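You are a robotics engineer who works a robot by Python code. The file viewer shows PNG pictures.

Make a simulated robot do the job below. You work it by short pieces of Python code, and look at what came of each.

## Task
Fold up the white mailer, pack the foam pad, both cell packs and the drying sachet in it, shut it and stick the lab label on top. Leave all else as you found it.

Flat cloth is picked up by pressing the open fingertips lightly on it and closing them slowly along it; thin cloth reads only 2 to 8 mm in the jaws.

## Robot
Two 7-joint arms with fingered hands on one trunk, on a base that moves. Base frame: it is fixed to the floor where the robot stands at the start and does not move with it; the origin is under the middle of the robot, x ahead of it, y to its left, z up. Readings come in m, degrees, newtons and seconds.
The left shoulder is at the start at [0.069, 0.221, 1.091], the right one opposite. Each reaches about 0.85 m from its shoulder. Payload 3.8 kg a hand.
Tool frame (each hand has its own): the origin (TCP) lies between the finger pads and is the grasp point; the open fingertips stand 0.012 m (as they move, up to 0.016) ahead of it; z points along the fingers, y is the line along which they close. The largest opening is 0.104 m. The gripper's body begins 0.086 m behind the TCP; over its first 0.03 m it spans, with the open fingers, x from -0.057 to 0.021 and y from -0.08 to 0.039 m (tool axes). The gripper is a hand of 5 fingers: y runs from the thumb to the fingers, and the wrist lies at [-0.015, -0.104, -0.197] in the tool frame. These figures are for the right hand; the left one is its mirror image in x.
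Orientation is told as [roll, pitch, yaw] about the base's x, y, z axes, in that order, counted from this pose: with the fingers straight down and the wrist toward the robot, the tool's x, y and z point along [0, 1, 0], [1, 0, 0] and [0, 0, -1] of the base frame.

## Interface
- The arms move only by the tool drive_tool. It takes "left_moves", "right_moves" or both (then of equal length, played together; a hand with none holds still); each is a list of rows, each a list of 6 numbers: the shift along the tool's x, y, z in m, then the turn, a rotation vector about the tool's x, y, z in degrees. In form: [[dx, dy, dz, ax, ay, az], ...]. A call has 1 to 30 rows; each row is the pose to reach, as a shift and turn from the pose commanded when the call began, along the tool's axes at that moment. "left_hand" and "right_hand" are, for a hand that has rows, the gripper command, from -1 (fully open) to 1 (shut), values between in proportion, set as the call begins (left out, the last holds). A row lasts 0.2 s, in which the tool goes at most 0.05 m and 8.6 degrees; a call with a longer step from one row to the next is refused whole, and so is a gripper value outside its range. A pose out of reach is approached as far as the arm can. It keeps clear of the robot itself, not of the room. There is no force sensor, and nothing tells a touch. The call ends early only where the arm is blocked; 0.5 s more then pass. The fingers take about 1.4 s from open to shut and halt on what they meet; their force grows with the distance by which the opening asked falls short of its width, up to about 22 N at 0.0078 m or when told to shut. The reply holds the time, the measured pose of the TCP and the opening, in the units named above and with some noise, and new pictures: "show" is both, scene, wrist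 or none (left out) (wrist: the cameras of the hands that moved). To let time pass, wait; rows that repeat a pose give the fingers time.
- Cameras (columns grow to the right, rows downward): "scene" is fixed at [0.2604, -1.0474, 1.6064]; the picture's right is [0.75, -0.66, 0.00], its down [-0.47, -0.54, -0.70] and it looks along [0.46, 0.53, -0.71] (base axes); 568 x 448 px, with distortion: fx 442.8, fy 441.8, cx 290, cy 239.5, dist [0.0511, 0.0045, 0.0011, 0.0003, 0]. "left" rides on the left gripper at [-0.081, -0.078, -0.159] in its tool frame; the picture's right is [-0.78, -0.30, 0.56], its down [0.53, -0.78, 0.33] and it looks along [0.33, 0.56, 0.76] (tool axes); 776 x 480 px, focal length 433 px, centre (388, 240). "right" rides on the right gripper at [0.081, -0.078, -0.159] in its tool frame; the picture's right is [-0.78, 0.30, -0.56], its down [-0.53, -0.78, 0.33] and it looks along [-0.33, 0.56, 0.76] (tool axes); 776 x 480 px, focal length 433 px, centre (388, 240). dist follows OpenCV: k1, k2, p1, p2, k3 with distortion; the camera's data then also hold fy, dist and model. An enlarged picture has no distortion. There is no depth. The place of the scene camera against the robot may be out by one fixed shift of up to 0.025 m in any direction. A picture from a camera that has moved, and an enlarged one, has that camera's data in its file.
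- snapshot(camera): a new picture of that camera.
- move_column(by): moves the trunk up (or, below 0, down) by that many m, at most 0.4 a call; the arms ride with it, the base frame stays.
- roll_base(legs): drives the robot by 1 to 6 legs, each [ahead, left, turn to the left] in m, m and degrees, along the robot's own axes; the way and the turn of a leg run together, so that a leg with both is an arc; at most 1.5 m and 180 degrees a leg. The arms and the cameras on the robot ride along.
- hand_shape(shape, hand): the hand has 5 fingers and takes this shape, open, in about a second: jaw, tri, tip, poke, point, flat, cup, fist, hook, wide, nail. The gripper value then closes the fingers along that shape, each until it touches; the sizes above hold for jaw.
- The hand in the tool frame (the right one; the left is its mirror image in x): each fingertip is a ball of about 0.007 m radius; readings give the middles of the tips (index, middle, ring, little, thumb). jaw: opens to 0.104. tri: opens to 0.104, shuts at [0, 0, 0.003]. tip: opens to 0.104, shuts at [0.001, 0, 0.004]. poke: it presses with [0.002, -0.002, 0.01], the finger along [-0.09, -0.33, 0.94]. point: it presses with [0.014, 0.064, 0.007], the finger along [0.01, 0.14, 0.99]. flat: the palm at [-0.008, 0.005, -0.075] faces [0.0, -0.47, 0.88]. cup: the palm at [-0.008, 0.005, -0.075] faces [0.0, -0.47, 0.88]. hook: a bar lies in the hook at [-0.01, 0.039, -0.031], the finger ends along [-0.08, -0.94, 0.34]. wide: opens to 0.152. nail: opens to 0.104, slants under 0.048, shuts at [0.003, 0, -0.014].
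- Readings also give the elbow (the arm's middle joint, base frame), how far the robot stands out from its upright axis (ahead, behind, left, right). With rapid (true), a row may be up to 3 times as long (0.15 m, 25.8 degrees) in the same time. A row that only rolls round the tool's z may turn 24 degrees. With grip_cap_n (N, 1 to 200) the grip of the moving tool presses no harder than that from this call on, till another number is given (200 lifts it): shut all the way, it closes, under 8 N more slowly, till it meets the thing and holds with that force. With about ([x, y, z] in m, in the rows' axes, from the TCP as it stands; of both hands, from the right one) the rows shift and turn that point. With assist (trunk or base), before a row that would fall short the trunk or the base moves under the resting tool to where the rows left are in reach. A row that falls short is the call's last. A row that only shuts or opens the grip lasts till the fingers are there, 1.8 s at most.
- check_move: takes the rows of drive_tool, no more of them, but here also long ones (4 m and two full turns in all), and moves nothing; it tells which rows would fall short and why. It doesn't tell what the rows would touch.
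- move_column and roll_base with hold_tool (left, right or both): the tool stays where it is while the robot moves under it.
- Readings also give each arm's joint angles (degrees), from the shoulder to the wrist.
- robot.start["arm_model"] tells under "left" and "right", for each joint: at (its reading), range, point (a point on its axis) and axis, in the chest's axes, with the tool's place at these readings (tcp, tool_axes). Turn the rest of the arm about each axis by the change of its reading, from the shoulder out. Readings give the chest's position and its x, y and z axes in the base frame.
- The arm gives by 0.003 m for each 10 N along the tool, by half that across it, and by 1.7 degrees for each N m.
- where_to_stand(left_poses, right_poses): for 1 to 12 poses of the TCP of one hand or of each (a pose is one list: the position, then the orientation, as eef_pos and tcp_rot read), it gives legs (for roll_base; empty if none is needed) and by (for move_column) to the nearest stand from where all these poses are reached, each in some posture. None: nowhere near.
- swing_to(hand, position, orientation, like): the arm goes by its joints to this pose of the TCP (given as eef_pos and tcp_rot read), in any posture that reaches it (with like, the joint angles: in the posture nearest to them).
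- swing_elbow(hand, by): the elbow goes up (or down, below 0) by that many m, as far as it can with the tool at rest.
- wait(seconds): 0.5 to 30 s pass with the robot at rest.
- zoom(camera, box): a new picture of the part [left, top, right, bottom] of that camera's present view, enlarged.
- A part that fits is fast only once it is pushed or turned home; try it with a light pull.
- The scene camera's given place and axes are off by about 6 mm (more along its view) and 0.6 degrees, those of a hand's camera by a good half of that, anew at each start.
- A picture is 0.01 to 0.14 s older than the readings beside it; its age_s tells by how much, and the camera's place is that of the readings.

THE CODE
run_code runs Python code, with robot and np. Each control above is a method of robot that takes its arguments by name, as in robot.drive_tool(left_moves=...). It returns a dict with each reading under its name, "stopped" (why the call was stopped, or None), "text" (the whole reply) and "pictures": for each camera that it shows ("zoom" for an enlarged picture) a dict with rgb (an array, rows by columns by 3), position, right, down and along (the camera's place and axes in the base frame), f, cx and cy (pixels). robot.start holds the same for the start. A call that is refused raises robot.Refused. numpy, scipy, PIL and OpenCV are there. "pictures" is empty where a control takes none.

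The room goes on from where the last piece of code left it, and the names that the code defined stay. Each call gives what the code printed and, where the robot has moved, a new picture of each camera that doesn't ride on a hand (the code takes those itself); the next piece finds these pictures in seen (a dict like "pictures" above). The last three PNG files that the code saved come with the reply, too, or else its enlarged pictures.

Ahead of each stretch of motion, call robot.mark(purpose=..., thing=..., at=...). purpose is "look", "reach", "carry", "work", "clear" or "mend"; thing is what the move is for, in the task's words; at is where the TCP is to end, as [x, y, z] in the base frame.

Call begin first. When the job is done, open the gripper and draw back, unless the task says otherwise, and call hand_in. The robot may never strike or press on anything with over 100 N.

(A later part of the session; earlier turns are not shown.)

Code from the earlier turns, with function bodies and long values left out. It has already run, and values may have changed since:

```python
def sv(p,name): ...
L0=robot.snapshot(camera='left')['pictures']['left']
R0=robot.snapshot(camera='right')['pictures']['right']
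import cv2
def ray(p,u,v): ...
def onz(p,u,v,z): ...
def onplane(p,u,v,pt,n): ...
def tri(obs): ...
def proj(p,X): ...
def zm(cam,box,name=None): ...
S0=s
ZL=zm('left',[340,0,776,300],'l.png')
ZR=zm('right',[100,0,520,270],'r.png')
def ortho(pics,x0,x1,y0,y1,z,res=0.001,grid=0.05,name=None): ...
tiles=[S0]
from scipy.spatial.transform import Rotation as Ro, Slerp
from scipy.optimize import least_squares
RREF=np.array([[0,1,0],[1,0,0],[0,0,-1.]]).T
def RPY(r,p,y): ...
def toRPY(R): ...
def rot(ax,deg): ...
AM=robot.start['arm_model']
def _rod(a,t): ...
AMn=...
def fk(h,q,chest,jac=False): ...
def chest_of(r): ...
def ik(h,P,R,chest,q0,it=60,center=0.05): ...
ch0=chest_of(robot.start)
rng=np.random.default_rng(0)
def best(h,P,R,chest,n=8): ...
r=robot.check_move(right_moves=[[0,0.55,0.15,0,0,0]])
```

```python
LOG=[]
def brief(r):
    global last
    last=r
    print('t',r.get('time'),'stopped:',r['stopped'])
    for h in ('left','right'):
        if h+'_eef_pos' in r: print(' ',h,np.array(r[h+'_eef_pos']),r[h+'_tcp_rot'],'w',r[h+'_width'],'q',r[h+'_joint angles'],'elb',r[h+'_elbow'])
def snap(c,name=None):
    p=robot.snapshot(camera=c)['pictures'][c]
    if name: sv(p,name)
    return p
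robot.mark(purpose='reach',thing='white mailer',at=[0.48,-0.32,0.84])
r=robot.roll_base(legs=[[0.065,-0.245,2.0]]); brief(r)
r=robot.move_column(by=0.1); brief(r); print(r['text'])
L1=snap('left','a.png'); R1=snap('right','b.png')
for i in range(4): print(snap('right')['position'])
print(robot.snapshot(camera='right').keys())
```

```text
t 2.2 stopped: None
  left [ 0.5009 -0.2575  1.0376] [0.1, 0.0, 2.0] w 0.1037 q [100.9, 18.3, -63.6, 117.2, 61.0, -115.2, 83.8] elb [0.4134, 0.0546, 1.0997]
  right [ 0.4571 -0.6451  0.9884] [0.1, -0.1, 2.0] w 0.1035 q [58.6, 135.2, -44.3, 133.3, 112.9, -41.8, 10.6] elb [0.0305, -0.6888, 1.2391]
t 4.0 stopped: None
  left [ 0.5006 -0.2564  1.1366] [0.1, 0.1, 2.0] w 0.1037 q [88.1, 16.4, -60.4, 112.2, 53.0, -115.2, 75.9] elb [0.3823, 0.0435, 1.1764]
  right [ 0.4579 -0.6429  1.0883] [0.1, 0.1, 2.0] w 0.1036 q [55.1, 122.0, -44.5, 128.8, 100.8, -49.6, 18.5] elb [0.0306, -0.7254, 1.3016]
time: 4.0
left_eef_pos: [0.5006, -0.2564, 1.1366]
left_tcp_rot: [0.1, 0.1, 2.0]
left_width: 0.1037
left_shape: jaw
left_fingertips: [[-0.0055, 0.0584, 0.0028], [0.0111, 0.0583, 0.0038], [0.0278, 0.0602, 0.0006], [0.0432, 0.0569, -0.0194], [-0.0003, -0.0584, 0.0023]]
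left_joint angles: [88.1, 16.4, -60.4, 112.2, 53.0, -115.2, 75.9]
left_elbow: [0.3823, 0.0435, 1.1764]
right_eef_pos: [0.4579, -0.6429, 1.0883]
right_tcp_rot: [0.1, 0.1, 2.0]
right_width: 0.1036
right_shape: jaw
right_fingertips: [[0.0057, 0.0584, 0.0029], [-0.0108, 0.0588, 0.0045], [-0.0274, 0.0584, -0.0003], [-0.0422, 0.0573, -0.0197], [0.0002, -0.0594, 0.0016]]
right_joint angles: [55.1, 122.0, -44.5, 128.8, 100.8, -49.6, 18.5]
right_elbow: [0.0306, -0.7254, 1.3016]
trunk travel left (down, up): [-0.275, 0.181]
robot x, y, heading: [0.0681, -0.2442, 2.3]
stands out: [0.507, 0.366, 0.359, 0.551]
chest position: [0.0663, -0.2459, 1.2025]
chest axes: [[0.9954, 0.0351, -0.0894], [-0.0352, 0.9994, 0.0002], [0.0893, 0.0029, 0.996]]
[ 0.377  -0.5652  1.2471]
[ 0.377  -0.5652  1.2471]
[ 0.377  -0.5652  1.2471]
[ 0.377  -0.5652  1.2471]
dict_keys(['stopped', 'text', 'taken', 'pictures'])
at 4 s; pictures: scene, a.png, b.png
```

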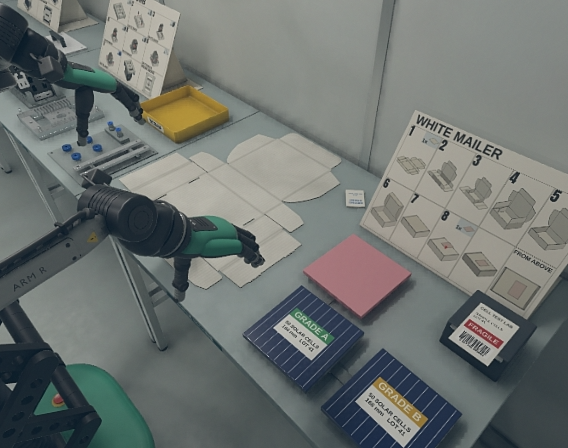

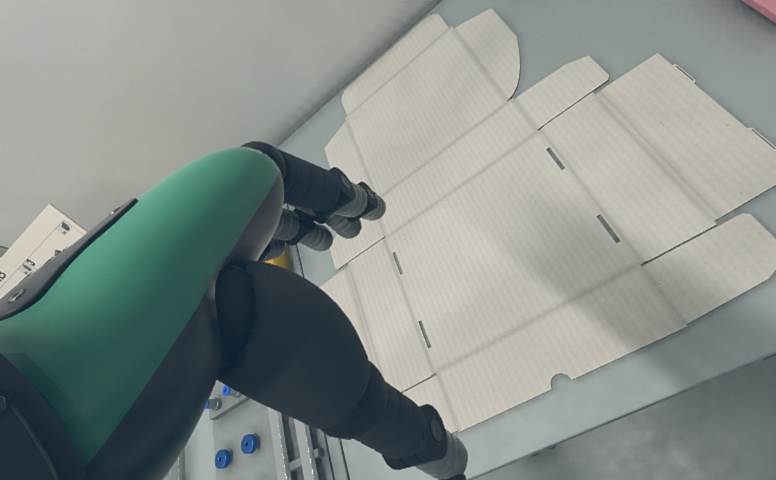

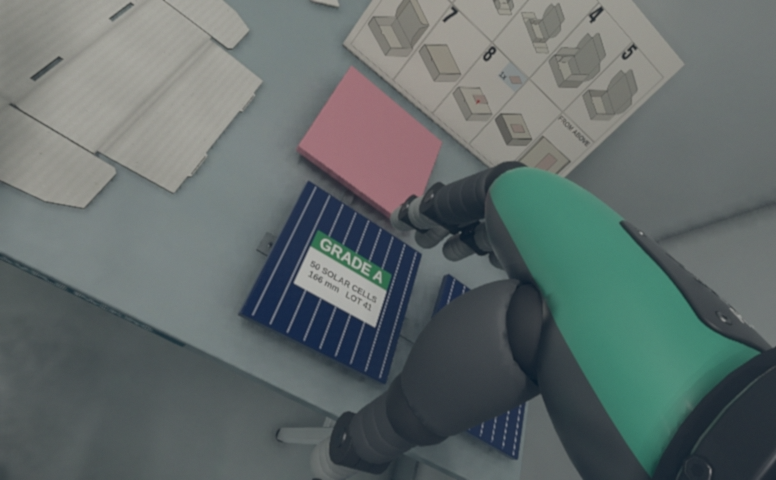

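```python
def patch(pics,c,z,half=0.02,res=0.0005):
    n=int(round(half/res)); g=np.arange(-n,n+1)*res
    X,Y=np.meshgrid(c[0]-g,c[1]-g,indexing='ij'); P=np.stack([X.ravel(),Y.ravel(),np.full(X.size,z)],1)
    bestp=None
    for p in pics:
        uv=proj(p,P); h,w=p['rgb'].shape[:2]
        if uv.min()>0 and uv[:,0].max()<w-1 and uv[:,1].max()<h-1:
            if bestp is None or p['f']>bestp[0]['f']: bestp=(p,uv)
    if bestp is None: return None,None
    p,uv=bestp; uv=uv.reshape(X.shape+(2,)).astype(np.float32)
    im=cv2.remap(p['rgb'],uv[...,0],uv[...,1],cv2.INTER_LINEAR).astype(np.float32)
    return im,p
def gray(im): return cv2.GaussianBlur(im[...,0]*1.0,(0,0),1.5)
def match(refpics,pics,c,z=0.827):
    T,pr=patch(refpics,c,z,0.016); I,p=patch(pics,c,z,0.03)
    if T is None or I is None: return None
    m=cv2.matchTemplate(gray(I),gray(T),cv2.TM_CCOEFF_NORMED); i,j=np.unravel_index(m.argmax(),m.shape); n=(m.shape[0]-1)/2
    if i in (0,m.shape[0]-1) or j in (0,m.shape[1]-1): return None
    return m.max(),np.array([c[0]-(i-n)*0.0005,c[1]-(j-n)*0.0005,z]),p
def o2(px,py): return np.array([1.12-py*0.0006,0.08-px*0.0006])
feats=[o2(*a) for a in [(328,706),(326,647),(334,828),(337,887),(725,629),(728,688),(733,809),(736,869),(90,938),(76,619),(175,1030),(175,955),(154,520),(160,598),(912,996),(906,920),(989,897),(974,578),(889,488),(890,566),(799,174),(216,198),(716,462),(324,479),(735,576),(315,596),(750,919),(330,940),(697,135),(315,152)]]
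def tilesof(cam,n=3,W=776,H=480):
    out=[snap(cam)]
    for l in np.linspace(0,W-W/2.4,4):
        for t in np.linspace(0,H-H/2.4,4): out.append(zm(cam,[l,t,l+W/2.4,t+H/2.4]))
    return out
TL1=tilesof('left'); TR1=tilesof('right')
OBS=[]  # (cam, picture-pose, ray direction in camera axes, feature index)
def camray(p,X):
    d=np.array(X)-p['position']; return np.array([d@p['right'],d@p['down']])/(d@p['along'])
def addobs(cam,pics,thr=0.85):
    n=0
    for k,c in enumerate(feats):
        m=match(tiles,pics,c)
        if m and m[0]>thr:
            OBS.append((cam,{a:m[2][a] for a in('position','right','down','along')},camray(m[2],m[1]),k)); n+=1
            print(k,round(float(m[0]),2),np.round((m[1][:2]-c)*1000,1),end=' | ')
    print(cam,n)
for k,c in enumerate(feats): OBS.append(('scene',{a:S0[a] for a in('position','right','down','along')},camray(S0,[*c,0.827]),k))
addobs('left',[L0,ZL]); addobs('right',[R0,ZR]); addobs('left',TL1); addobs('right',TR1)
ZH=zm('scene',[60,160,280,320],'a.png'); ZH2=zm('scene',[20,40,170,160],'b.png'); RD1=r
```

```text
0 0.97 [ 3. -6.] | 1 0.97 [ 3.  -6.5] | 2 0.97 [ 3.5 -5. ] | 3 0.97 [ 3.5 -4.5] | 8 0.94 [ 4.5 -0.5] | 9 0.94 [ 3.5 -3. ] | 10 0.98 [ 4.5 -3.5] | 11 0.99 [ 4. -4.] | 12 1.0 [ 3.  -7.5] | 13 0.97 [ 3.  -7.5] | 23 0.94 [ 2. -7.] | 25 0.96 [ 2.5 -6.5] | 27 0.98 [ 3.  -3.5] | left 13
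4 0.98 [-5.   0.5] | 5 0.98 [-4.   0.5] | 6 0.97 [-3.  1.] | 7 0.98 [-2.5  1.5] | 18 0.85 [-7.  1.] | 19 0.91 [-7.   1.5] | 24 0.92 [-6.  1.] | 26 0.98 [-2.   2.5] | right 8
0 0.98 [ 2. -6.] | 1 0.98 [ 2. -6.] | 2 0.98 [ 3.  -4.5] | 3 0.98 [ 3. -4.] | 4 0.98 [-0.5 -5. ] | 5 0.98 [ 0. -5.] | 6 0.91 [ 0. -4.] | 7 0.86 [ 0.  -3.5] | 13 0.98 [ 2. -8.] | 17 0.87 [-2. -6.] | 18 0.88 [-2.  -6.5] | 19 0.93 [-1.5 -5.5] | 21 1.0 [ -1.  -10.5] | 22 0.98 [-1.5 -5.5] | 24 0.98 [-1.  -4.5] | 25 0.98 [ 1.5 -6.5] | 26 0.86 [ 0. -2.] | 27 0.98 [ 3.  -3.5] | 28 0.94 [-3. -9.] | 29 1.0 [ -1.5 -10.5] | left 20
14 0.97 [ 0.  -0.5] | 15 0.96 [-1. -1.] | 16 0.93 [-1.5 -0.5] | 17 0.94 [-5.5 -2.5] | 19 0.97 [-5.  -3.5] | right 5
at 4 s; pictures: a.png, b.png
```

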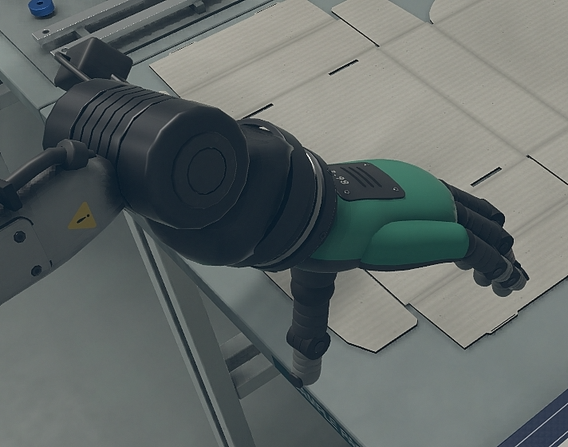

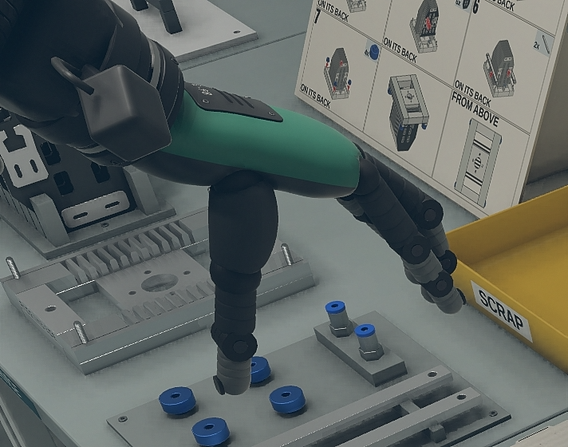

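```python
def tip(r,h,i): return np.array(r[h+'_eef_pos'])+RPY(*r[h+'_tcp_rot'])@np.array(r[h+'_fingertips'][i])
def pose_of(p): return {a:p[a] for a in('position','right','down','along')}
def xy(p,u,v): return np.array([(u-p['cx'])/p['f'],(v-p['cy'])/p['f']])
KN=[('scene',pose_of(ZH),xy(ZH,308,373),tip(RD1,'right',4)),('scene',pose_of(ZH2),xy(ZH2,236,381),tip(RD1,'left',4)),('scene',pose_of(ZH2),xy(ZH2,451,301),tip(RD1,'left',0))]
zt=zm('scene',[0,190,170,300]); KN.append(('scene',pose_of(zt),xy(zt,253,334),tip(robot.start,'right',4)))
zr=zm('right',[380,160,540,270],'a.png'); zl=zm('left',[250,160,410,270],'b.png')
for nm,zz in (('right',zr),('left',zl)): print(nm,proj(zz,[tip(RD1,nm,i) for i in range(3)]))
KN+= [('right',pose_of(zr),xy(zr,238,340),tip(RD1,'right',1)),('right',pose_of(zr),xy(zr,358,394),tip(RD1,'right',2))]
CI={'scene':0,'left':1,'right':2}
def corr(pose,c):
    A=np.array([pose['right'],pose['down'],pose['along']]).T
    return pose['position']+A@c[:3],A@Ro.from_rotvec(c[3:]).as_matrix()
def solveBA():
    nf=len(feats)
    def res(x):
        C=x[:18].reshape(3,6); z=x[18]; F=x[19:].reshape(nf,2); out=[]
        for cam,pose,m,k in OBS:
            o,A=corr(pose,C[CI[cam]]); d=A.T@(np.r_[F[k],z]-o); out+=list((d[:2]/d[2]-m)*d[2]/0.0007)
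        for cam,pose,m,X in KN:
            o,A=corr(pose,C[CI[cam]]); d=A.T@(X-o); out+=list((d[:2]/d[2]-m)*d[2]/0.001)
        out+=list(C[0,:3]/0.012)+list(C[0,3:]/np.radians(0.5))
        for i in(1,2): out+=list(C[i,:3]/0.0025)+list(C[i,3:]/np.radians(0.3))
        return np.array(out)
    x0=np.r_[np.zeros(18),0.827,np.ravel(feats)]
    s=least_squares(res,x0,loss='soft_l1',x_scale=0.001)
    cov=np.linalg.inv(s.jac.T@s.jac)
    print('z',s.x[18],'+-',np.sqrt(cov[18,18]),'rms',np.sqrt(np.mean(s.fun**2)))
    C=s.x[:18].reshape(3,6); print(np.c_[C[:,:3]*1000,np.degrees(C[:,3:])])
    return C,s.x[18],s.x[19:].reshape(nf,2)
CAL,ZB_,FE=solveBA()
print(np.round((FE-np.array(feats))*1000,1).tolist())
```

```text
right [[149.486  239.1445]
 [245.5317 316.3119]
 [369.5214 378.2036]]
left [[579.2843 232.3883]
 [479.8434 312.0137]
 [359.1071 364.4098]]
z 0.8245448463577386 +- 0.001235682570399788 rms 0.5208301057614295
[[-7.4336  2.7707 10.9445  0.1037  0.2966  0.3941]
 [ 0.6056  2.6839  5.6291 -0.0341 -0.4468 -0.0527]
 [ 2.0903 -1.9246 -3.4082 -0.0709 -0.3651  0.1925]]
[[3.4, 0.4], [3.3, 0.2], [4.1, 1.3], [4.3, 1.6], [0.9, 2.0], [1.3, 2.0], [1.6, 2.6], [1.8, 3.0], [5.9, 4.0], [5.1, 2.5], [5.6, 1.7], [5.1, 1.4], [3.8, -0.9], [3.7, -1.0], [1.3, 4.2], [1.0, 3.7], [0.4, 3.5], [-1.0, 1.7], [-0.9, 1.3], [-0.6, 1.6], [-1.6, -0.4], [1.8, -2.2], [0.0, 1.3], [2.6, -0.2], [0.6, 2.3], [3.0, 0.1], [2.0, 4.0], [4.3, 2.1], [-1.3, -1.1], [1.1, -2.3]]
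at 4 s; pictures: a.png, b.png
```

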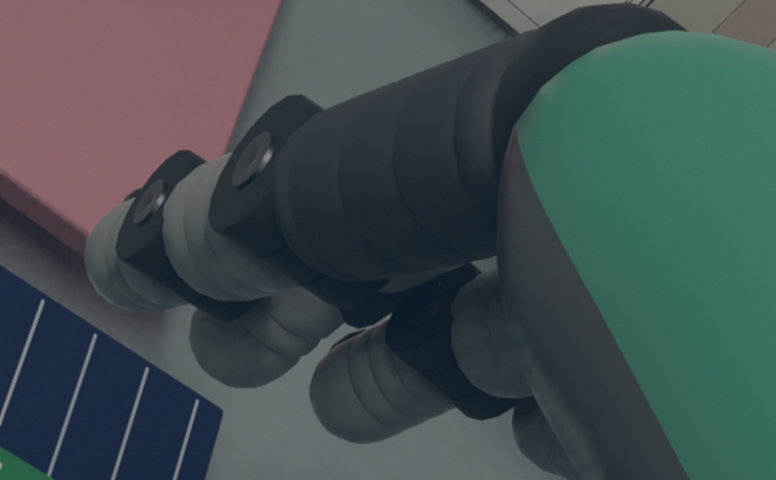

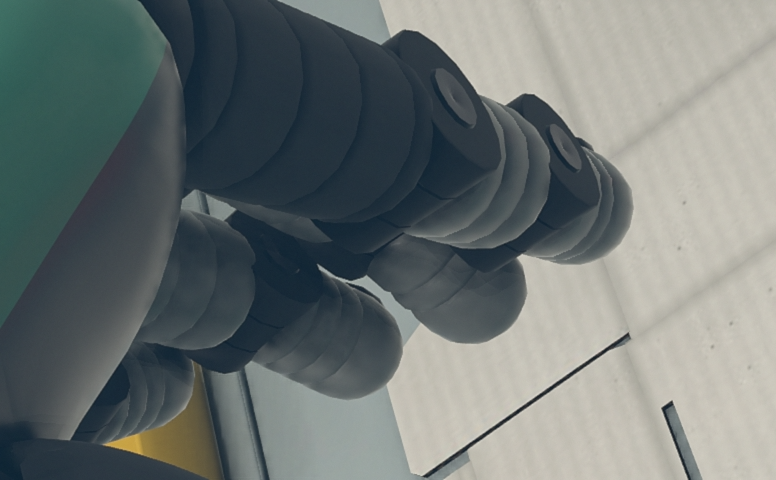

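```python
KN+= [('left',pose_of(zl),xy(zl,476,293),tip(RD1,'left',1)),('left',pose_of(zl),xy(zl,351,348),tip(RD1,'left',2))]
CAL,ZB_,FE=solveBA()
def cal(p,cam):
    o,A=corr(p,CAL[CI[cam]]); q=dict(p); q['position']=o; q['right'],q['down'],q['along']=A.T; q['cam']=cam; return q
def Z(cam,box,name=None): return cal(zm(cam,box,name),cam)
def SN(cam,name=None): return cal(snap(cam,name),cam)
ctr=FE[:8].mean(0)
d=(FE[1]-FE[3])+(FE[4]-FE[7]); e=(FE[:4].mean(0)-FE[4:8].mean(0))
yaw1=np.degrees(np.arctan2(d[1],d[0])); yaw2=np.degrees(np.arctan2(-e[0],e[1])); print(ctr,yaw1,yaw2)
BY=(yaw1+yaw2)/2; BO=np.r_[ctr,ZB_]
def B(u,v,w=0.): return BO+rot([0,0,1],BY)@np.array([u,v,w])
def invB(P): return (np.array(P)-BO)@rot([0,0,1],BY)
for k,f in enumerate(FE): print(k,np.round(invB(np.r_[f,ZB_])[:2]*1000,1),end='; ')
def orthoB(pics,u0,u1,v0,v1,w=0,res=0.0005,grid=0.02,name=None):
    q=[]
    for p in pics:
        a=dict(p); Rz=rot([0,0,1],BY); a['position']=invB(p['position'])
        for k in('right','down','along'): a[k]=p[k]@Rz
        q.append(a)
    return ortho(q,u0,u1,v0,v1,w,res,grid,name)
tilesC=[cal(t,'scene') for t in tiles]
orthoB(tilesC,-0.23,0.46,-0.3,0.3,res=0.0005,grid=0.05,name='o.png');
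```

```text
z 0.8243787828368215 +- 0.0011410299602042893 rms 0.5249625862845236
[[-7.9298  2.4507 10.0505  0.0796  0.3599  0.3665]
 [ 1.7428  2.1912  5.8112 -0.0233 -0.5125 -0.0653]
 [ 2.0527 -1.8385 -3.0282 -0.0693 -0.3136  0.1983]]
[ 0.6682 -0.2375] 2.1714170347411383 2.0722768762173076
0 [ 36.4 119.2]; 1 [ 71.7 118.9]; 2 [-36.2 119.1]; 3 [-71.5 118.9]; 4 [  71.4 -118.8]; 5 [  36.3 -119.3]; 6 [ -36.1 -119. ]; 7 [ -72. -119.]; 8 [-94.9 270.4]; 9 [ 96.  270.3]; 10 [-152.4  219.2]; 11 [-107.8  217.3]; 12 [152.2 218.1]; 13 [105.1 216.1]; 14 [-152.5 -220.5]; 15 [-107.1 -219.1]; 16 [ -95.7 -269.5]; 17 [  94.5 -269.4]; 18 [ 150.5 -220.9]; 19 [ 104.  -219.4]; 20 [ 340.3 -175.5]; 21 [342.1 172.7]; 22 [ 170.9 -117.7]; 23 [171.9 116. ]; 24 [ 102.6 -125.6]; 25 [102.3 124.3]; 26 [-102.  -125.3]; 27 [-103.1  124.8]; 28 [ 366.2 -115.9]; 29 [366.8 112.3];
at 4 s; pictures: o.png
```

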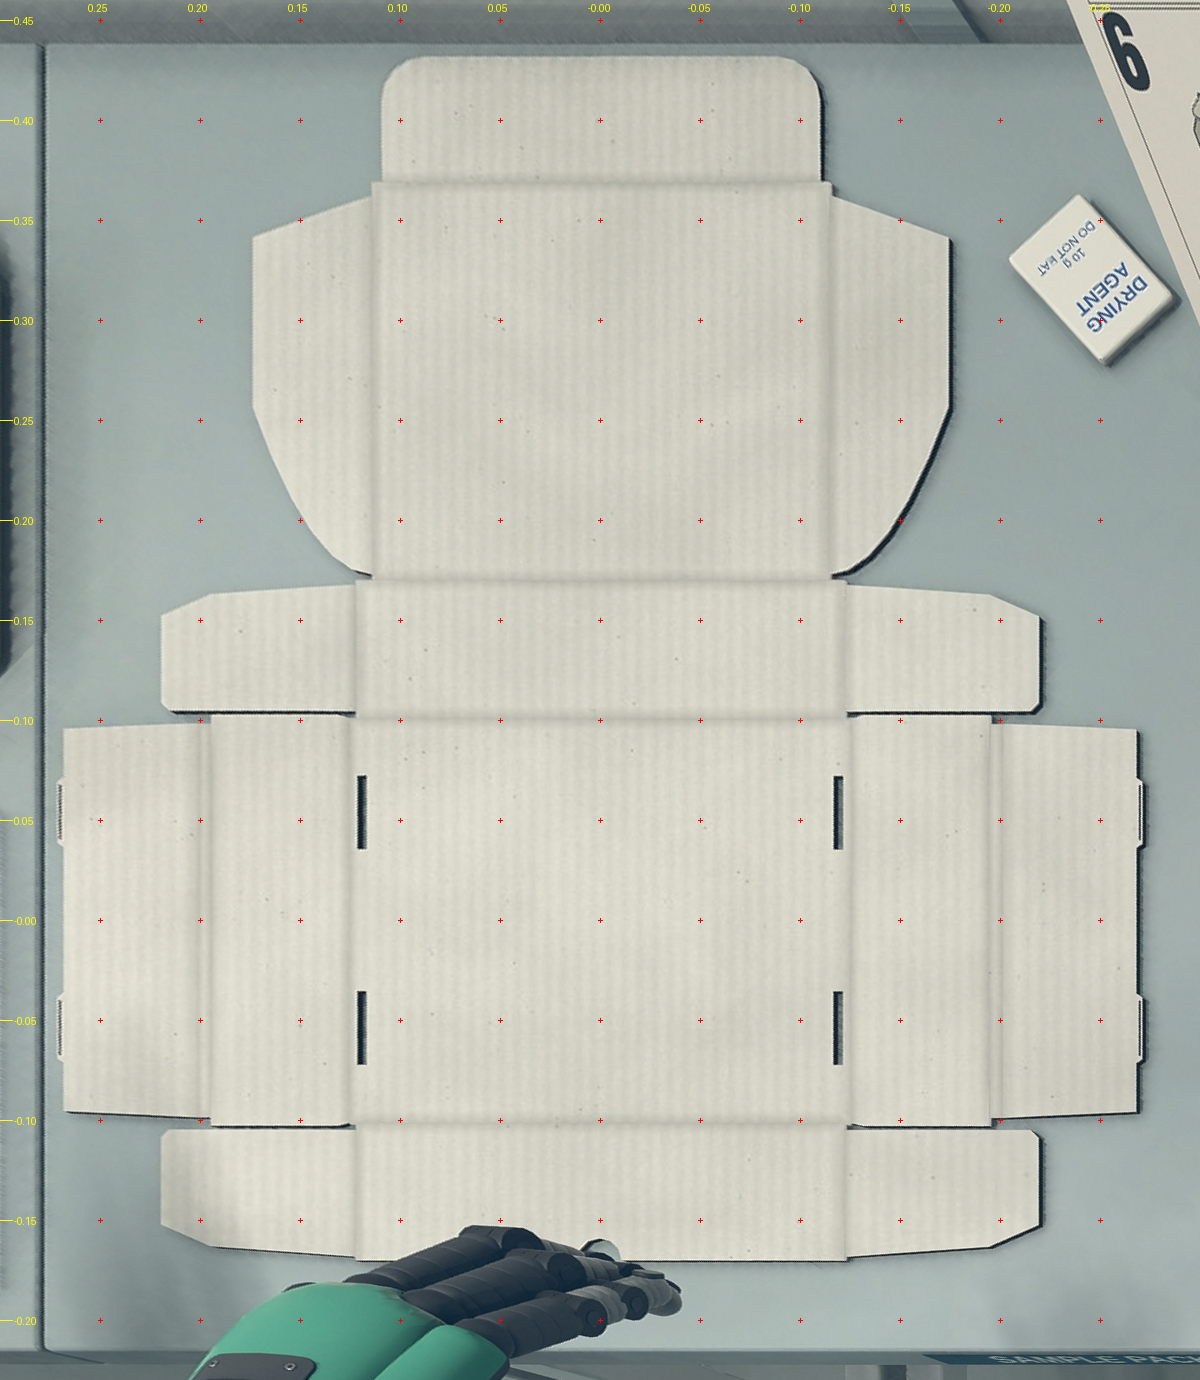

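```python
CMD={}
def meas(r,h): return np.array(r[h+'_eef_pos'],float),RPY(*r[h+'_tcp_rot'])
def sync(r,hands=('left','right')):
    for h in hands: CMD[h]=meas(r,h)
sync(last)
def RB(r,p,y): return rot([0,0,1],BY)@RPY(r,p,y)
def ang(Ra,Rb): return np.degrees(np.linalg.norm(Ro.from_matrix(Ra.T@Rb).as_rotvec()))
def dense(wps,start,round_=0.0):
    pts=[start]+list(wps); out=[start]
    for (Pa,Ra),(Pb,Rb) in zip(pts[:-1],pts[1:]):
        n=max(1,int(np.ceil(max(np.linalg.norm(Pb-Pa)/0.002,ang(Ra,Rb)/0.5))))
        rv=Ro.from_matrix(Ra.T@Rb).as_rotvec()
        for k in range(1,n+1): out.append((Pa+(Pb-Pa)*k/n,Ra@Ro.from_rotvec(rv*k/n).as_matrix()))
    return out
def path(h,wps,v=0.035,w=7.0,n=None,ease=True):
    D=dense([(np.array(P,float),R) for P,R in wps],CMD[h])
    s=np.r_[0,np.cumsum([max(np.linalg.norm(b[0]-a[0])/v,ang(a[1],b[1])/w,1e-9) for a,b in zip(D[:-1],D[1:])])]
    if n is None: n=max(1,int(np.ceil(s[-1]*(1.2 if ease and s[-1]>2 else 1))))
    t=np.arange(1,n+1)/n
    if ease and n>2: t=0.7*t+0.3*(3*t*t-2*t**3)
    out=[]
    for x in t*s[-1]:
        i=min(max(np.searchsorted(s,x),1),len(s)-1); f=(x-s[i-1])/(s[i]-s[i-1]); a,b=D[i-1],D[i]
        out.append((a[0]+(b[0]-a[0])*f,a[1]@Ro.from_rotvec(Ro.from_matrix(a[1].T@b[1]).as_rotvec()*f).as_matrix()))
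    return out
def rows_of(h,poses):
    P0,R0=CMD[h]
    return [[float(x) for x in np.r_[R0.T@(P-P0),np.degrees(Ro.from_matrix(R0.T@R).as_rotvec())]] for P,R in poses]
def gv(width,full=0.104): return float(np.clip(1-2*width/full,-1,1))
def both(L=None,R=None,v=0.035,w=7.0,n=None,ease=True):
    d={h:x for h,x in(('left',L),('right',R)) if x is not None}
    if n is None: n=max(len(path(h,x,v,w,None,ease)) for h,x in d.items())
    return {h:path(h,x,v,w,n,ease) for h,x in d.items()}
def chk(ps):
    r=robot.check_move(**{h+'_moves':rows_of(h,p[:30]) for h,p in ps.items()}); print(r['text']); return r
def run(ps,lg=None,rg=None,quiet=False,**kw):
    N=len(next(iter(ps.values())))
    for a in range(0,N,30):
        args={h+'_moves':rows_of(h,p[a:a+30]) for h,p in ps.items()}
        if lg is not None and a==0: args['left_hand']=lg
        if rg is not None and a==0: args['right_hand']=rg
        r=robot.drive_tool(**args,**kw); LOG.append(r)
        for h,p in ps.items(): CMD[h]=p[a:a+30][-1]
        if r['stopped']: print('STOPPED',r['text']); break
    global last; last=r
    if not quiet: rep(r,ps.keys())
    return r
def rep(r,hands=('left','right')):
    print('t',r['time'],'stopped:',r['stopped'])
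    for h in hands:
        P,R=meas(r,h)
        print(' ',h,'box',np.round(invB(P),4),'err mm',np.round((invB(P)-invB(CMD[h][0]))*1000,1),'ang %.1f'%ang(R,CMD[h][1]),'w',r[h+'_width'],'q',np.round(r[h+'_joint angles']).astype(int).tolist(),'elb',np.round(r[h+'_elbow'],2))
        print('     idx',np.round(invB(tip(r,h,0)),4),'mid',np.round(invB(tip(r,h,1)),4),'thumb',np.round(invB(tip(r,h,4)),4))
def go(L=None,R=None,lg=None,rg=None,v=0.035,w=7.0,n=None,ease=True,quiet=False,**kw): return run(both(L,R,v,w,n,ease),lg,rg,quiet,**kw)
ps=both(L=[(B(0.02,0.075,0.04),RB(0,0,-50))],R=[(B(-0.17,-0.07,0.06),RB(0,-25,10))])
print(len(ps['left'])); r=chk(ps); print(r.keys())
ch=chest_of(last)
for h in ps:
    q=np.array(last[h+'_joint angles'])
    for P,R in ps[h]: q,e,mg,pts=ik(h,P,R,ch,q,it=25)
    print(h,np.round(q),e,mg,pts[3]); print(best(h,*ps[h][-1],ch)[:3])
```

```text
14
right hand would fall short: row 6, 7, 8, 9, 10, 11, 12, 13, 14 (row 6: joint 4 at its end (1 is at the shoulder); short by 0.032 m and 2.0 degrees; another posture of the arm reaches the last pose; with assist the robot looks for a place from which the rows are in reach)
left fingertips at the last pose, as now bent (base frame): [[0.72, -0.209, 0.863], [0.733, -0.199, 0.862], [0.746, -0.188, 0.866], [0.755, -0.176, 0.885], [0.645, -0.118, 0.864]]
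right fingertips at the last pose, as now bent (base frame): [[0.551, -0.297, 0.907], [0.555, -0.314, 0.907], [0.557, -0.331, 0.911], [0.551, -0.347, 0.927], [0.448, -0.326, 0.859]]
dict_keys(['stopped', 'text', 'right hand would fall short', 'left fingertips at the last pose, as now bent (base frame)', 'right fingertips at the last pose, as now bent (base frame)', 'pictures'])
left [ 68.  26. -68.  68.  74. -53. -17.] 3.1054634466907852e-16 49.43797949894062 [0.3424 0.0906 1.0834]
[(47, array([ 62.,  24., -57.,  68.,  66., -58., -19.]), array([0.34, 0.08, 1.06])), (46, array([ 61.,  23., -56.,  68.,  66., -58., -19.]), array([0.33, 0.08, 1.06])), (31, array([ 48.,   8., -24.,  68.,  41., -73., -31.]), array([0.31, 0.01, 1.  ]))]
right [ 30.  52. -65. 134. -14. -67.  73.] 3.460433390232221e-16 10.025209960582771 [ 0.2178 -0.6754  1.0225]
[(10, array([-10.,  16., -25., 134., -15., -55.,  24.]), array([ 0.07, -0.53,  0.92])), (10, array([ 12.,  43., -46., 134., -16., -63.,  58.]), array([ 0.17, -0.65,  0.98])), (10, array([ -1.,  31., -33., 134., -16., -59.,  42.]), array([ 0.11, -0.6 ,  0.94]))]
at 4 s; pictures: scene
```

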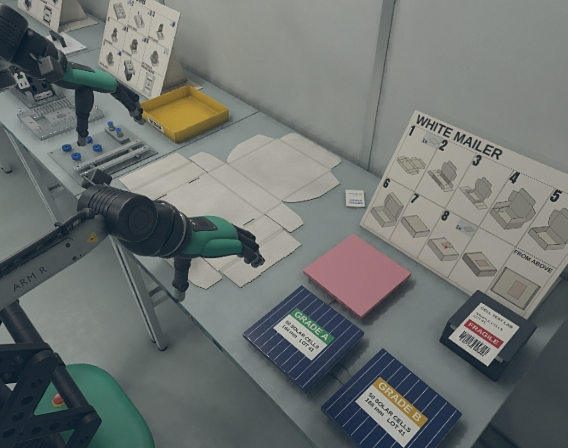

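```python
ps=both(L=[(B(0.02,0.075,0.04),RB(0,0,-50))],R=[(B(-0.14,-0.27,0.12),RB(0,-5,5)),(B(-0.165,-0.07,0.05),RB(0,-25,10))])
print(len(ps['left'])); r=chk(ps)
def simq(ps,r=None,center=0.05):
    r=r or last; ch=chest_of(r)
    for h in ps:
        q=np.array(r[h+'_joint angles']); worst=(999,None); emax=0; zmin=9
        for k,(P,R) in enumerate(ps[h]):
            q,e,mg,pts=ik(h,P,R,ch,q,it=20,center=center); emax=max(emax,e); zmin=min(zmin,pts[3][2])
            if mg<worst[0]: worst=(round(mg),k,np.round(q))
        print(h,'end',np.round(q),'worst',worst,'emax %.4f'%emax,'elbow zmin %.2f'%zmin)
simq(ps)
```

```text
15
every row is in reach
left fingertips at the last pose, as now bent (base frame): [[0.72, -0.209, 0.863], [0.733, -0.199, 0.862], [0.746, -0.188, 0.866], [0.755, -0.176, 0.885], [0.645, -0.118, 0.864]]
right fingertips at the last pose, as now bent (base frame): [[0.556, -0.297, 0.897], [0.56, -0.314, 0.897], [0.562, -0.331, 0.901], [0.556, -0.347, 0.917], [0.453, -0.326, 0.849]]
left end [ 69.  27. -71.  68.  76. -51. -16.] worst (16, 0, array([102.,  24., -76., 113.,  65., -99.,  80.])) emax 0.0000 elbow zmin 1.09
right end [ 27.  50. -62. 132. -15. -65.  71.] worst (8, 10, array([ 37.,  70., -57., 136.,  14., -59.,  69.])) emax 0.0000 elbow zmin 1.01
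at 4 s; pictures: scene
```

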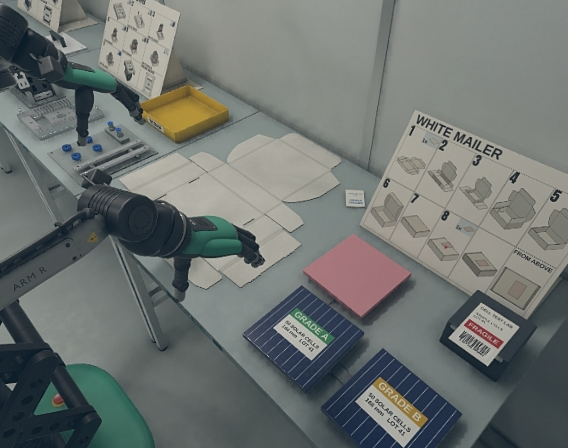

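```python
robot.mark(purpose='reach',thing='front wall of the mailer',at=B(-0.165,-0.07,0.04).tolist())
r=robot.hand_shape(shape='nail',hand='right'); print(r['right_fingertips'],r['right_width'])
r=go(L=[(B(0.02,0.075,0.03),RB(0,0,-50))],R=[(B(-0.14,-0.27,0.12),RB(0,-5,5)),(B(-0.165,-0.07,0.04),RB(0,-25,10))],rg=gv(0.04))
print(r['right_fingertips'])
def around(cam,P,half,name=None):
    p=SN(cam); u,v=proj(p,P)[0]; H,W=p['rgb'].shape[:2]; hh=half*H/W
    l=np.clip(u-half,0,W-2*half); t=np.clip(v-hh,0,H-2*hh)
    return Z(cam,[l,t,l+2*half,t+2*hh],name)
around('scene',tip(r,'right',4),45,'a.png'); SN('right','b.png'); SN('left','c.png');
```

```text
[[0.001, 0.0585, 0.0034], [-0.0093, -0.0024, -0.0425], [-0.0244, -0.0066, -0.0516], [-0.0366, -0.0092, -0.056], [0.0002, -0.0594, 0.0016]] 0.1033
t 9.0 stopped: None
  left box [0.0196 0.0732 0.0328] err mm [-0.4 -1.8  2.8] ang 0.3 w 0.1037 q [68, 26, -70, 66, 76, -51, -17] elb [0.34 0.09 1.09]
     idx [0.0531 0.0251 0.03  ] mid [0.0657 0.0359 0.029 ] thumb [-0.0184  0.1176  0.0305]
  right box [-0.1665 -0.0685  0.0383] err mm [-1.5  1.5 -1.7] ang 0.1 w 0.0404 q [25, 50, -62, 130, -17, -63, 72] elb [ 0.2  -0.67  1.01]
     idx [-0.1481 -0.0629  0.0617] mid [-0.1882 -0.082   0.0788] thumb [-0.1977 -0.0722  0.0407]
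[[0.0023, 0.0272, -0.0131], [-0.0096, -0.0043, -0.0467], [-0.0246, -0.007, -0.055], [-0.0362, -0.0073, -0.0626], [0.0018, -0.0274, -0.0155]]
at 9 s; pictures: scene, a.png, b.png, c.png
```

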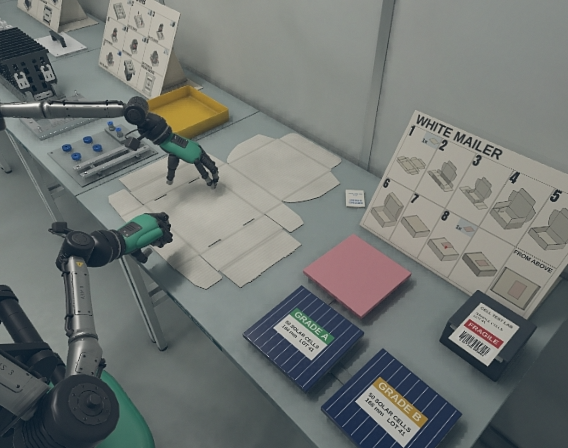

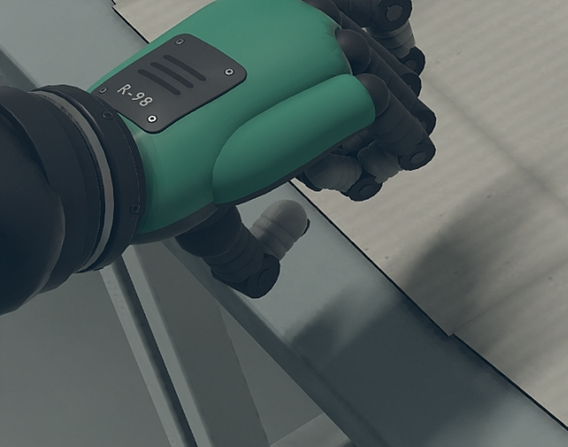

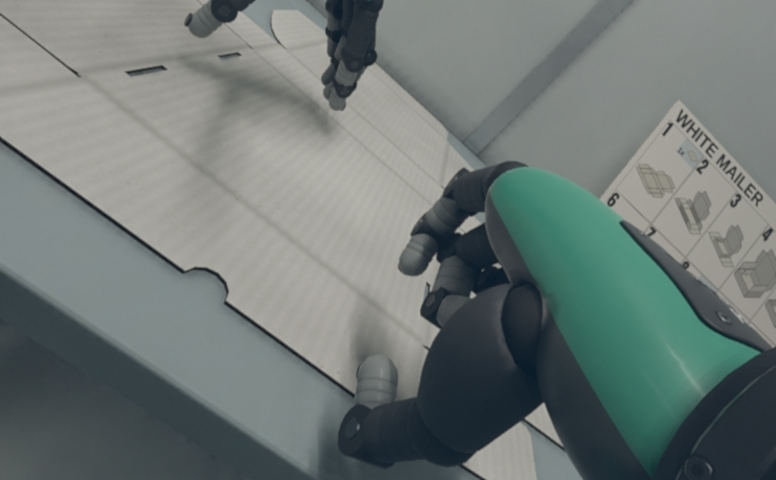

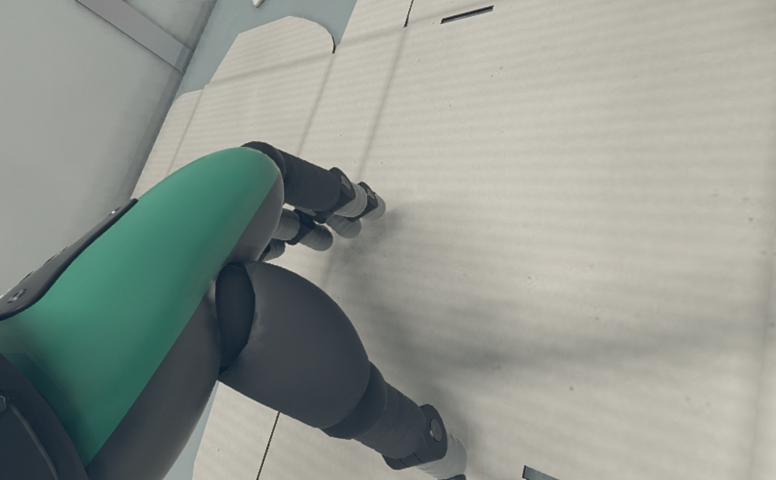

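```python
Tp=tip(last,'right',4)
za=around('scene',Tp,22,'a.png'); zb=around('right',Tp+[0,0,-0.003],110,'b.png')
print(proj(za,Tp),proj(zb,Tp),za['f'],zb['f'])
Ti=tip(last,'right',0)
zc=around('right',Ti,110,'c.png'); print(proj(zc,Ti))
```

```text
[[283.3603 224.9597]] [[405.0583 225.8941]] 5661.7 1525.8
[[389.1234 240.8171]]
at 9 s; pictures: a.png, b.png, c.png
```

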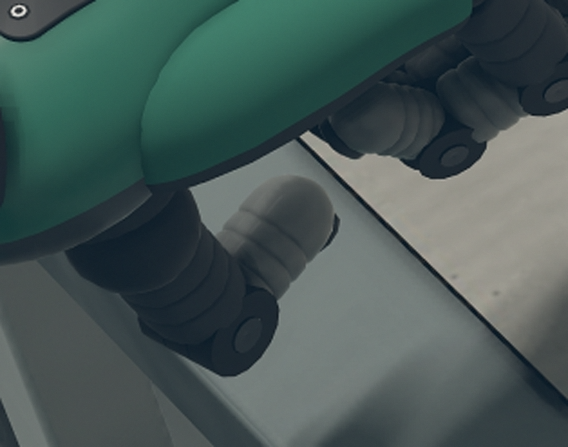

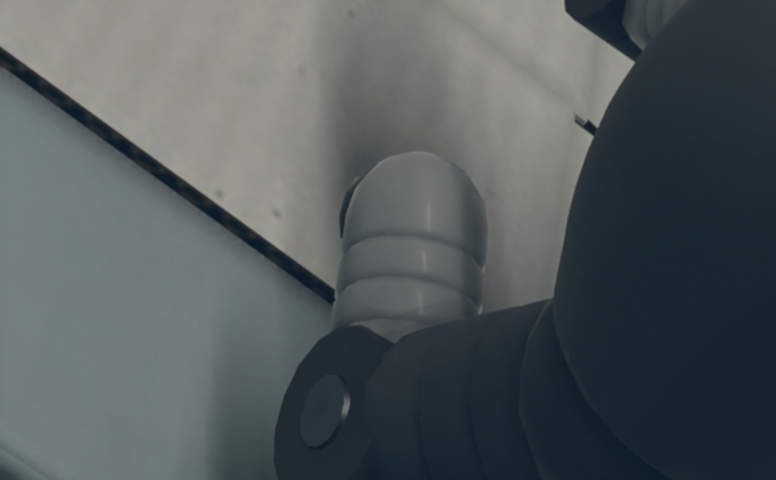

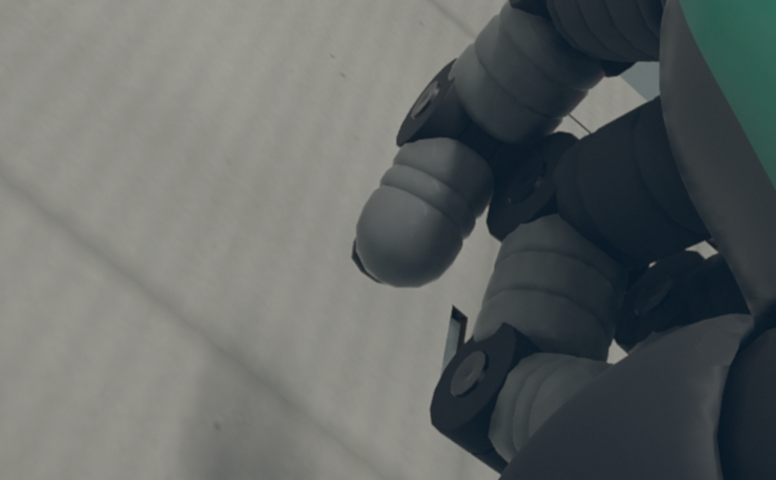

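```python
P,R=meas(last,'right')
def shifted(p,d): q=dict(p); q['position']=p['position']+d; return q
ball,e=tri([(za,293,216),(zb,416,222)]); print('ball tool',R.T@(ball-P),e)
for hw in(0.007,0.009):
    J,e=tri([(shifted(za,R[:,0]*hw),246,332),(shifted(zb,-R[:,0]*hw),323,410)]); d=R.T@(ball-J); print('IP tool',R.T@(J-P),e,'dir',d,'slant',np.degrees(np.arctan2(d[1],d[2])),'box',invB(J),invB(ball))
print('radius',42/za['f']*np.linalg.norm(ball-za['position']),71/zb['f']*np.linalg.norm(ball-zb['position']))
for h in('left','right'):
    p,r_,pts=fk(h,last[h+'_joint angles'],chest_of(last)); print(h,invB(p),invB(last[h+'_eef_pos']),invB(CMD[h][0]))
```

```text
ball tool [ 0.0008 -0.0258 -0.0157] [0.0007, 0.0007]
IP tool [-0.0011 -0.0476 -0.0186] [0.0012, 0.0012] dir [0.002  0.0217 0.0029] slant 82.44215528995625 box [-0.2165 -0.0785  0.035 ] [-0.1962 -0.0729  0.0416]
IP tool [-0.0016 -0.0478 -0.0216] [0.0015, 0.0015] dir [0.0024 0.022  0.0058] slant 75.13526009491625 box [-0.2179 -0.0792  0.0375] [-0.1962 -0.0729  0.0416]
radius 0.007785518290924235 0.00822071913359701
left [0.0198 0.0749 0.0326] [0.0196 0.0732 0.0328] [0.02  0.075 0.03 ]
right [-0.1654 -0.0696  0.0406] [-0.1665 -0.0685  0.0383] [-0.165 -0.07   0.04 ]
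at 9 s; pictures: none, as the robot has not moved
```

```python
CMD['left']=(CMD['left'][0]+[0,-0.001,0.0027],CMD['left'][1])
CMD['right']=(CMD['right'][0]+[-0.0008,0.0007,-0.0006],CMD['right'][1])
def at(pt,R,target): return (np.array(target)-R@np.array(pt),R)
TH=np.array(last['right_fingertips'][4])
Rn=RB(0,-6,5)
r=go(L=[(B(0.02,0.075,0.0085),RB(0,0,-50))],R=[at(TH,Rn,B(-0.183,-0.07,0.014)),at(TH,Rn,B(-0.183,-0.07,0.0055))],v=0.012,w=4)
print(r['left_fingertips'],r['right_fingertips'])
Tp=tip(last,'right',4)
za=around('scene',Tp,30,'a.png'); zb=around('right',Tp,130,'b.png'); zc=around('left',tip(last,'left',1),130,'c.png')
```

```text
t 10.9 stopped: None
  left box [0.02   0.075  0.0104] err mm [-0.   0.   1.9] ang 0.6 w 0.1034 q [66, 25, -70, 64, 76, -48, -19] elb [0.34 0.08 1.07]
     idx [0.0535 0.0269 0.0081] mid [0.0661 0.0377 0.0071] thumb [-0.018   0.1193  0.0076]
  right box [-0.1554 -0.0707 -0.0059] err mm [-1.3 -1.4  1.2] ang 0.3 w 0.0404 q [32, 41, -59, 119, 6, -73, 62] elb [ 0.24 -0.63  0.99]
     idx [-0.1299 -0.066   0.0099] mid [-0.1635 -0.0809  0.0402] thumb [-0.1842 -0.0715  0.0068]
[[-0.0055, 0.0584, 0.0028], [0.0111, 0.0583, 0.0038], [0.0278, 0.0602, 0.0006], [0.0432, 0.0569, -0.0194], [-0.0003, -0.0584, 0.0023]] [[0.0023, 0.0272, -0.0131], [-0.0096, -0.0043, -0.0467], [-0.0246, -0.007, -0.055], [-0.0362, -0.0073, -0.0626], [0.0018, -0.0274, -0.0155]]
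at 11 s; pictures: scene, a.png, b.png, c.png
```

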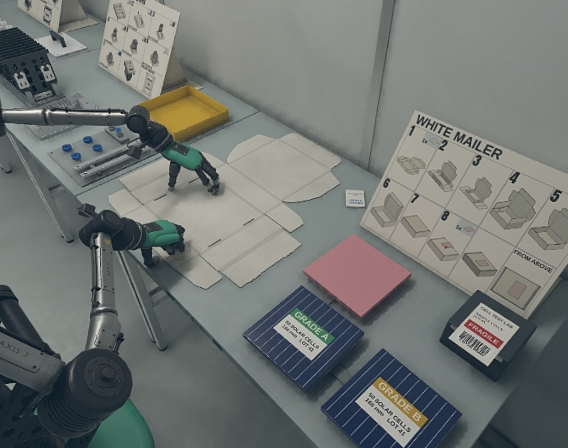

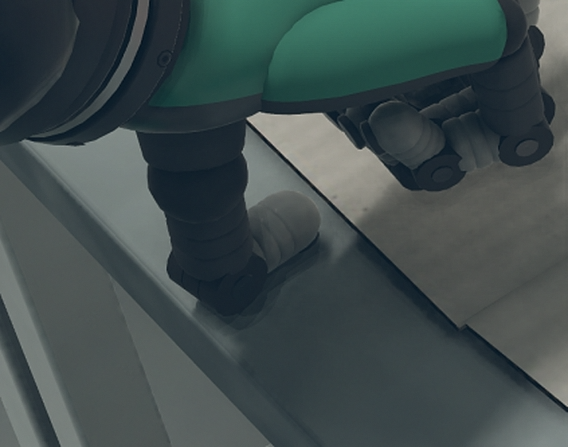

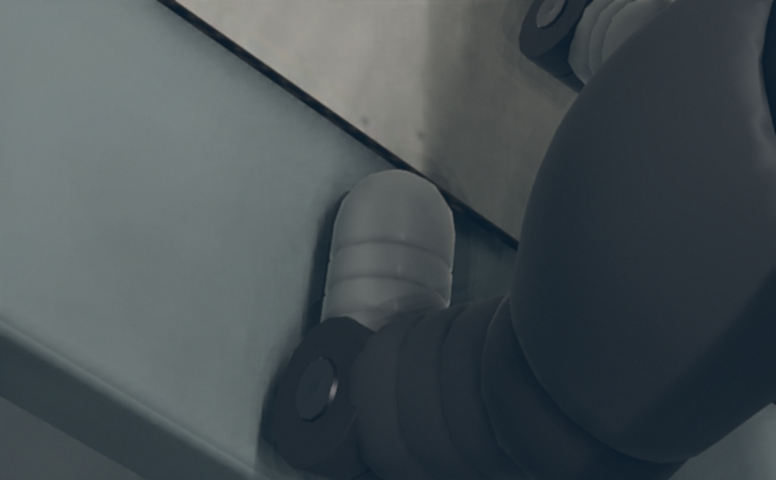

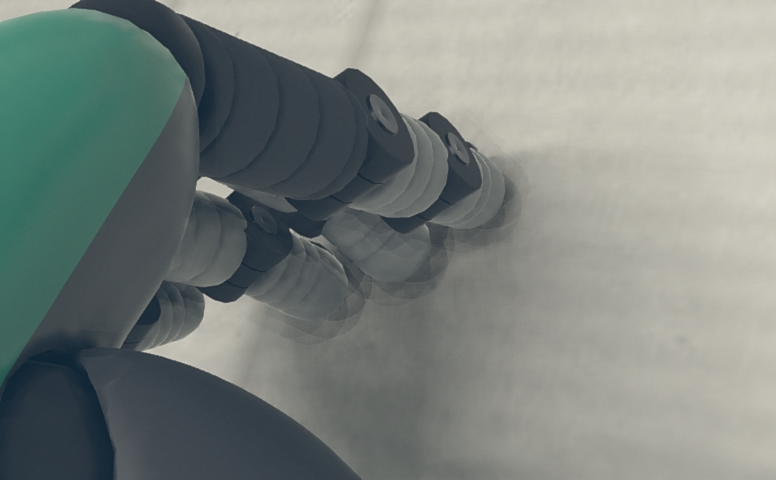

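```python
robot.mark(purpose='work',thing='front wall of the mailer',at=B(-0.06,-0.07,0.04).tolist())
a=at(TH,Rn,B(-0.169,-0.07,0.0045)); l=(B(0.02,0.075,0.0075),RB(0,0,-50))
ps=both(L=[l],R=[at(TH,Rn,B(-0.180,-0.07,0.0045)),a],n=4,ease=False); ps['left'].append(l); ps['right'].append(a)
r=run(ps)
print(r['left_fingertips'],r['right_fingertips'])
Tp=tip(last,'right',4)
za=around('scene',Tp,30,'a.png'); zb=around('right',Tp,130,'b.png'); SN('left','c.png');
```

```text
t 12.0 stopped: None
  left box [0.0203 0.0748 0.0104] err mm [ 0.3 -0.2  2.9] ang 0.6 w 0.1035 q [66, 25, -70, 64, 76, -48, -20] elb [0.34 0.08 1.07]
     idx [0.0538 0.0266 0.0082] mid [0.0665 0.0374 0.0072] thumb [-0.0175  0.1192  0.0075]
  right box [-0.1406 -0.07   -0.0043] err mm [-0.5 -0.7  3.8] ang 0.3 w 0.0404 q [33, 40, -59, 117, 7, -72, 60] elb [ 0.24 -0.63  1.  ]
     idx [-0.1153 -0.0653  0.0116] mid [-0.149  -0.0802  0.0417] thumb [-0.1696 -0.0707  0.0082]
[[-0.0055, 0.0584, 0.0028], [0.0111, 0.0583, 0.0038], [0.0278, 0.0602, 0.0006], [0.0432, 0.0569, -0.0194], [-0.0003, -0.0584, 0.0023]] [[0.0023, 0.0272, -0.0131], [-0.0096, -0.0043, -0.0467], [-0.0246, -0.007, -0.055], [-0.0362, -0.0073, -0.0626], [0.0018, -0.0274, -0.0155]]
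at 12 s; pictures: scene, a.png, b.png, c.png
```

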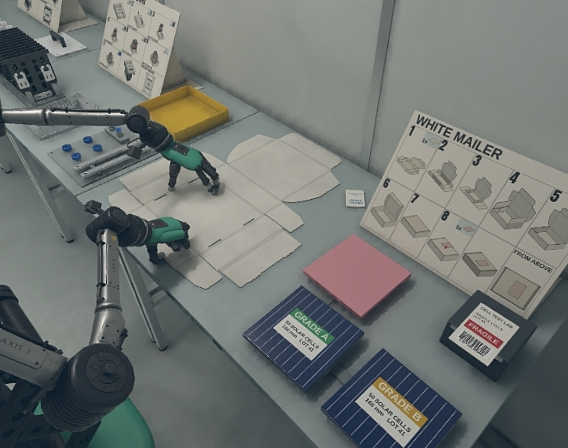

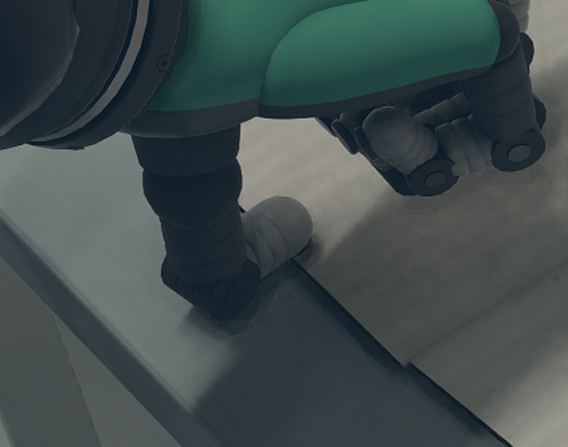

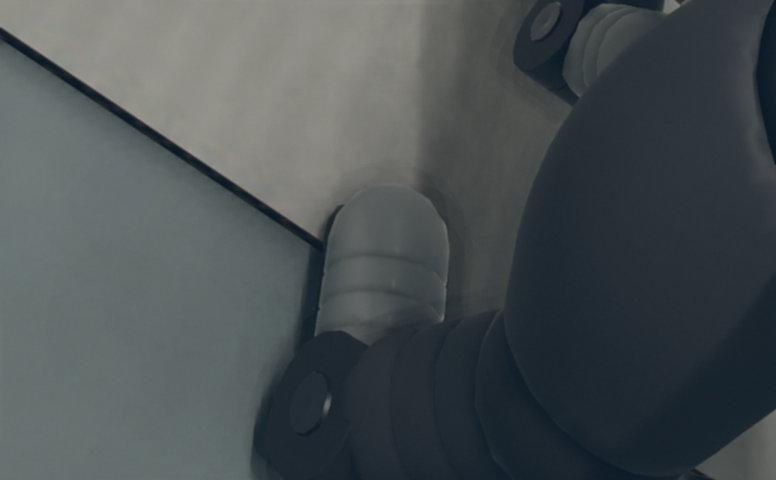

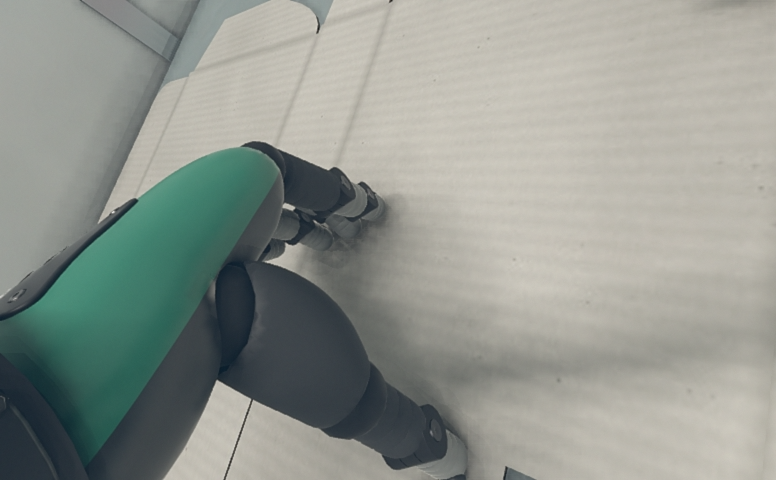

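```python
zb=around('right',Tp+[0,0,-0.006],65,'a.png')
zc=Z('right',[100,150,400,400],'b.png')
pics=[SN('right'),zc,zb]
orthoB(pics,-0.2,-0.08,-0.09,0.05,res=0.00015,grid=0.01,name='c.png');
```

```text
at 12 s; pictures: a.png, b.png, c.png
```

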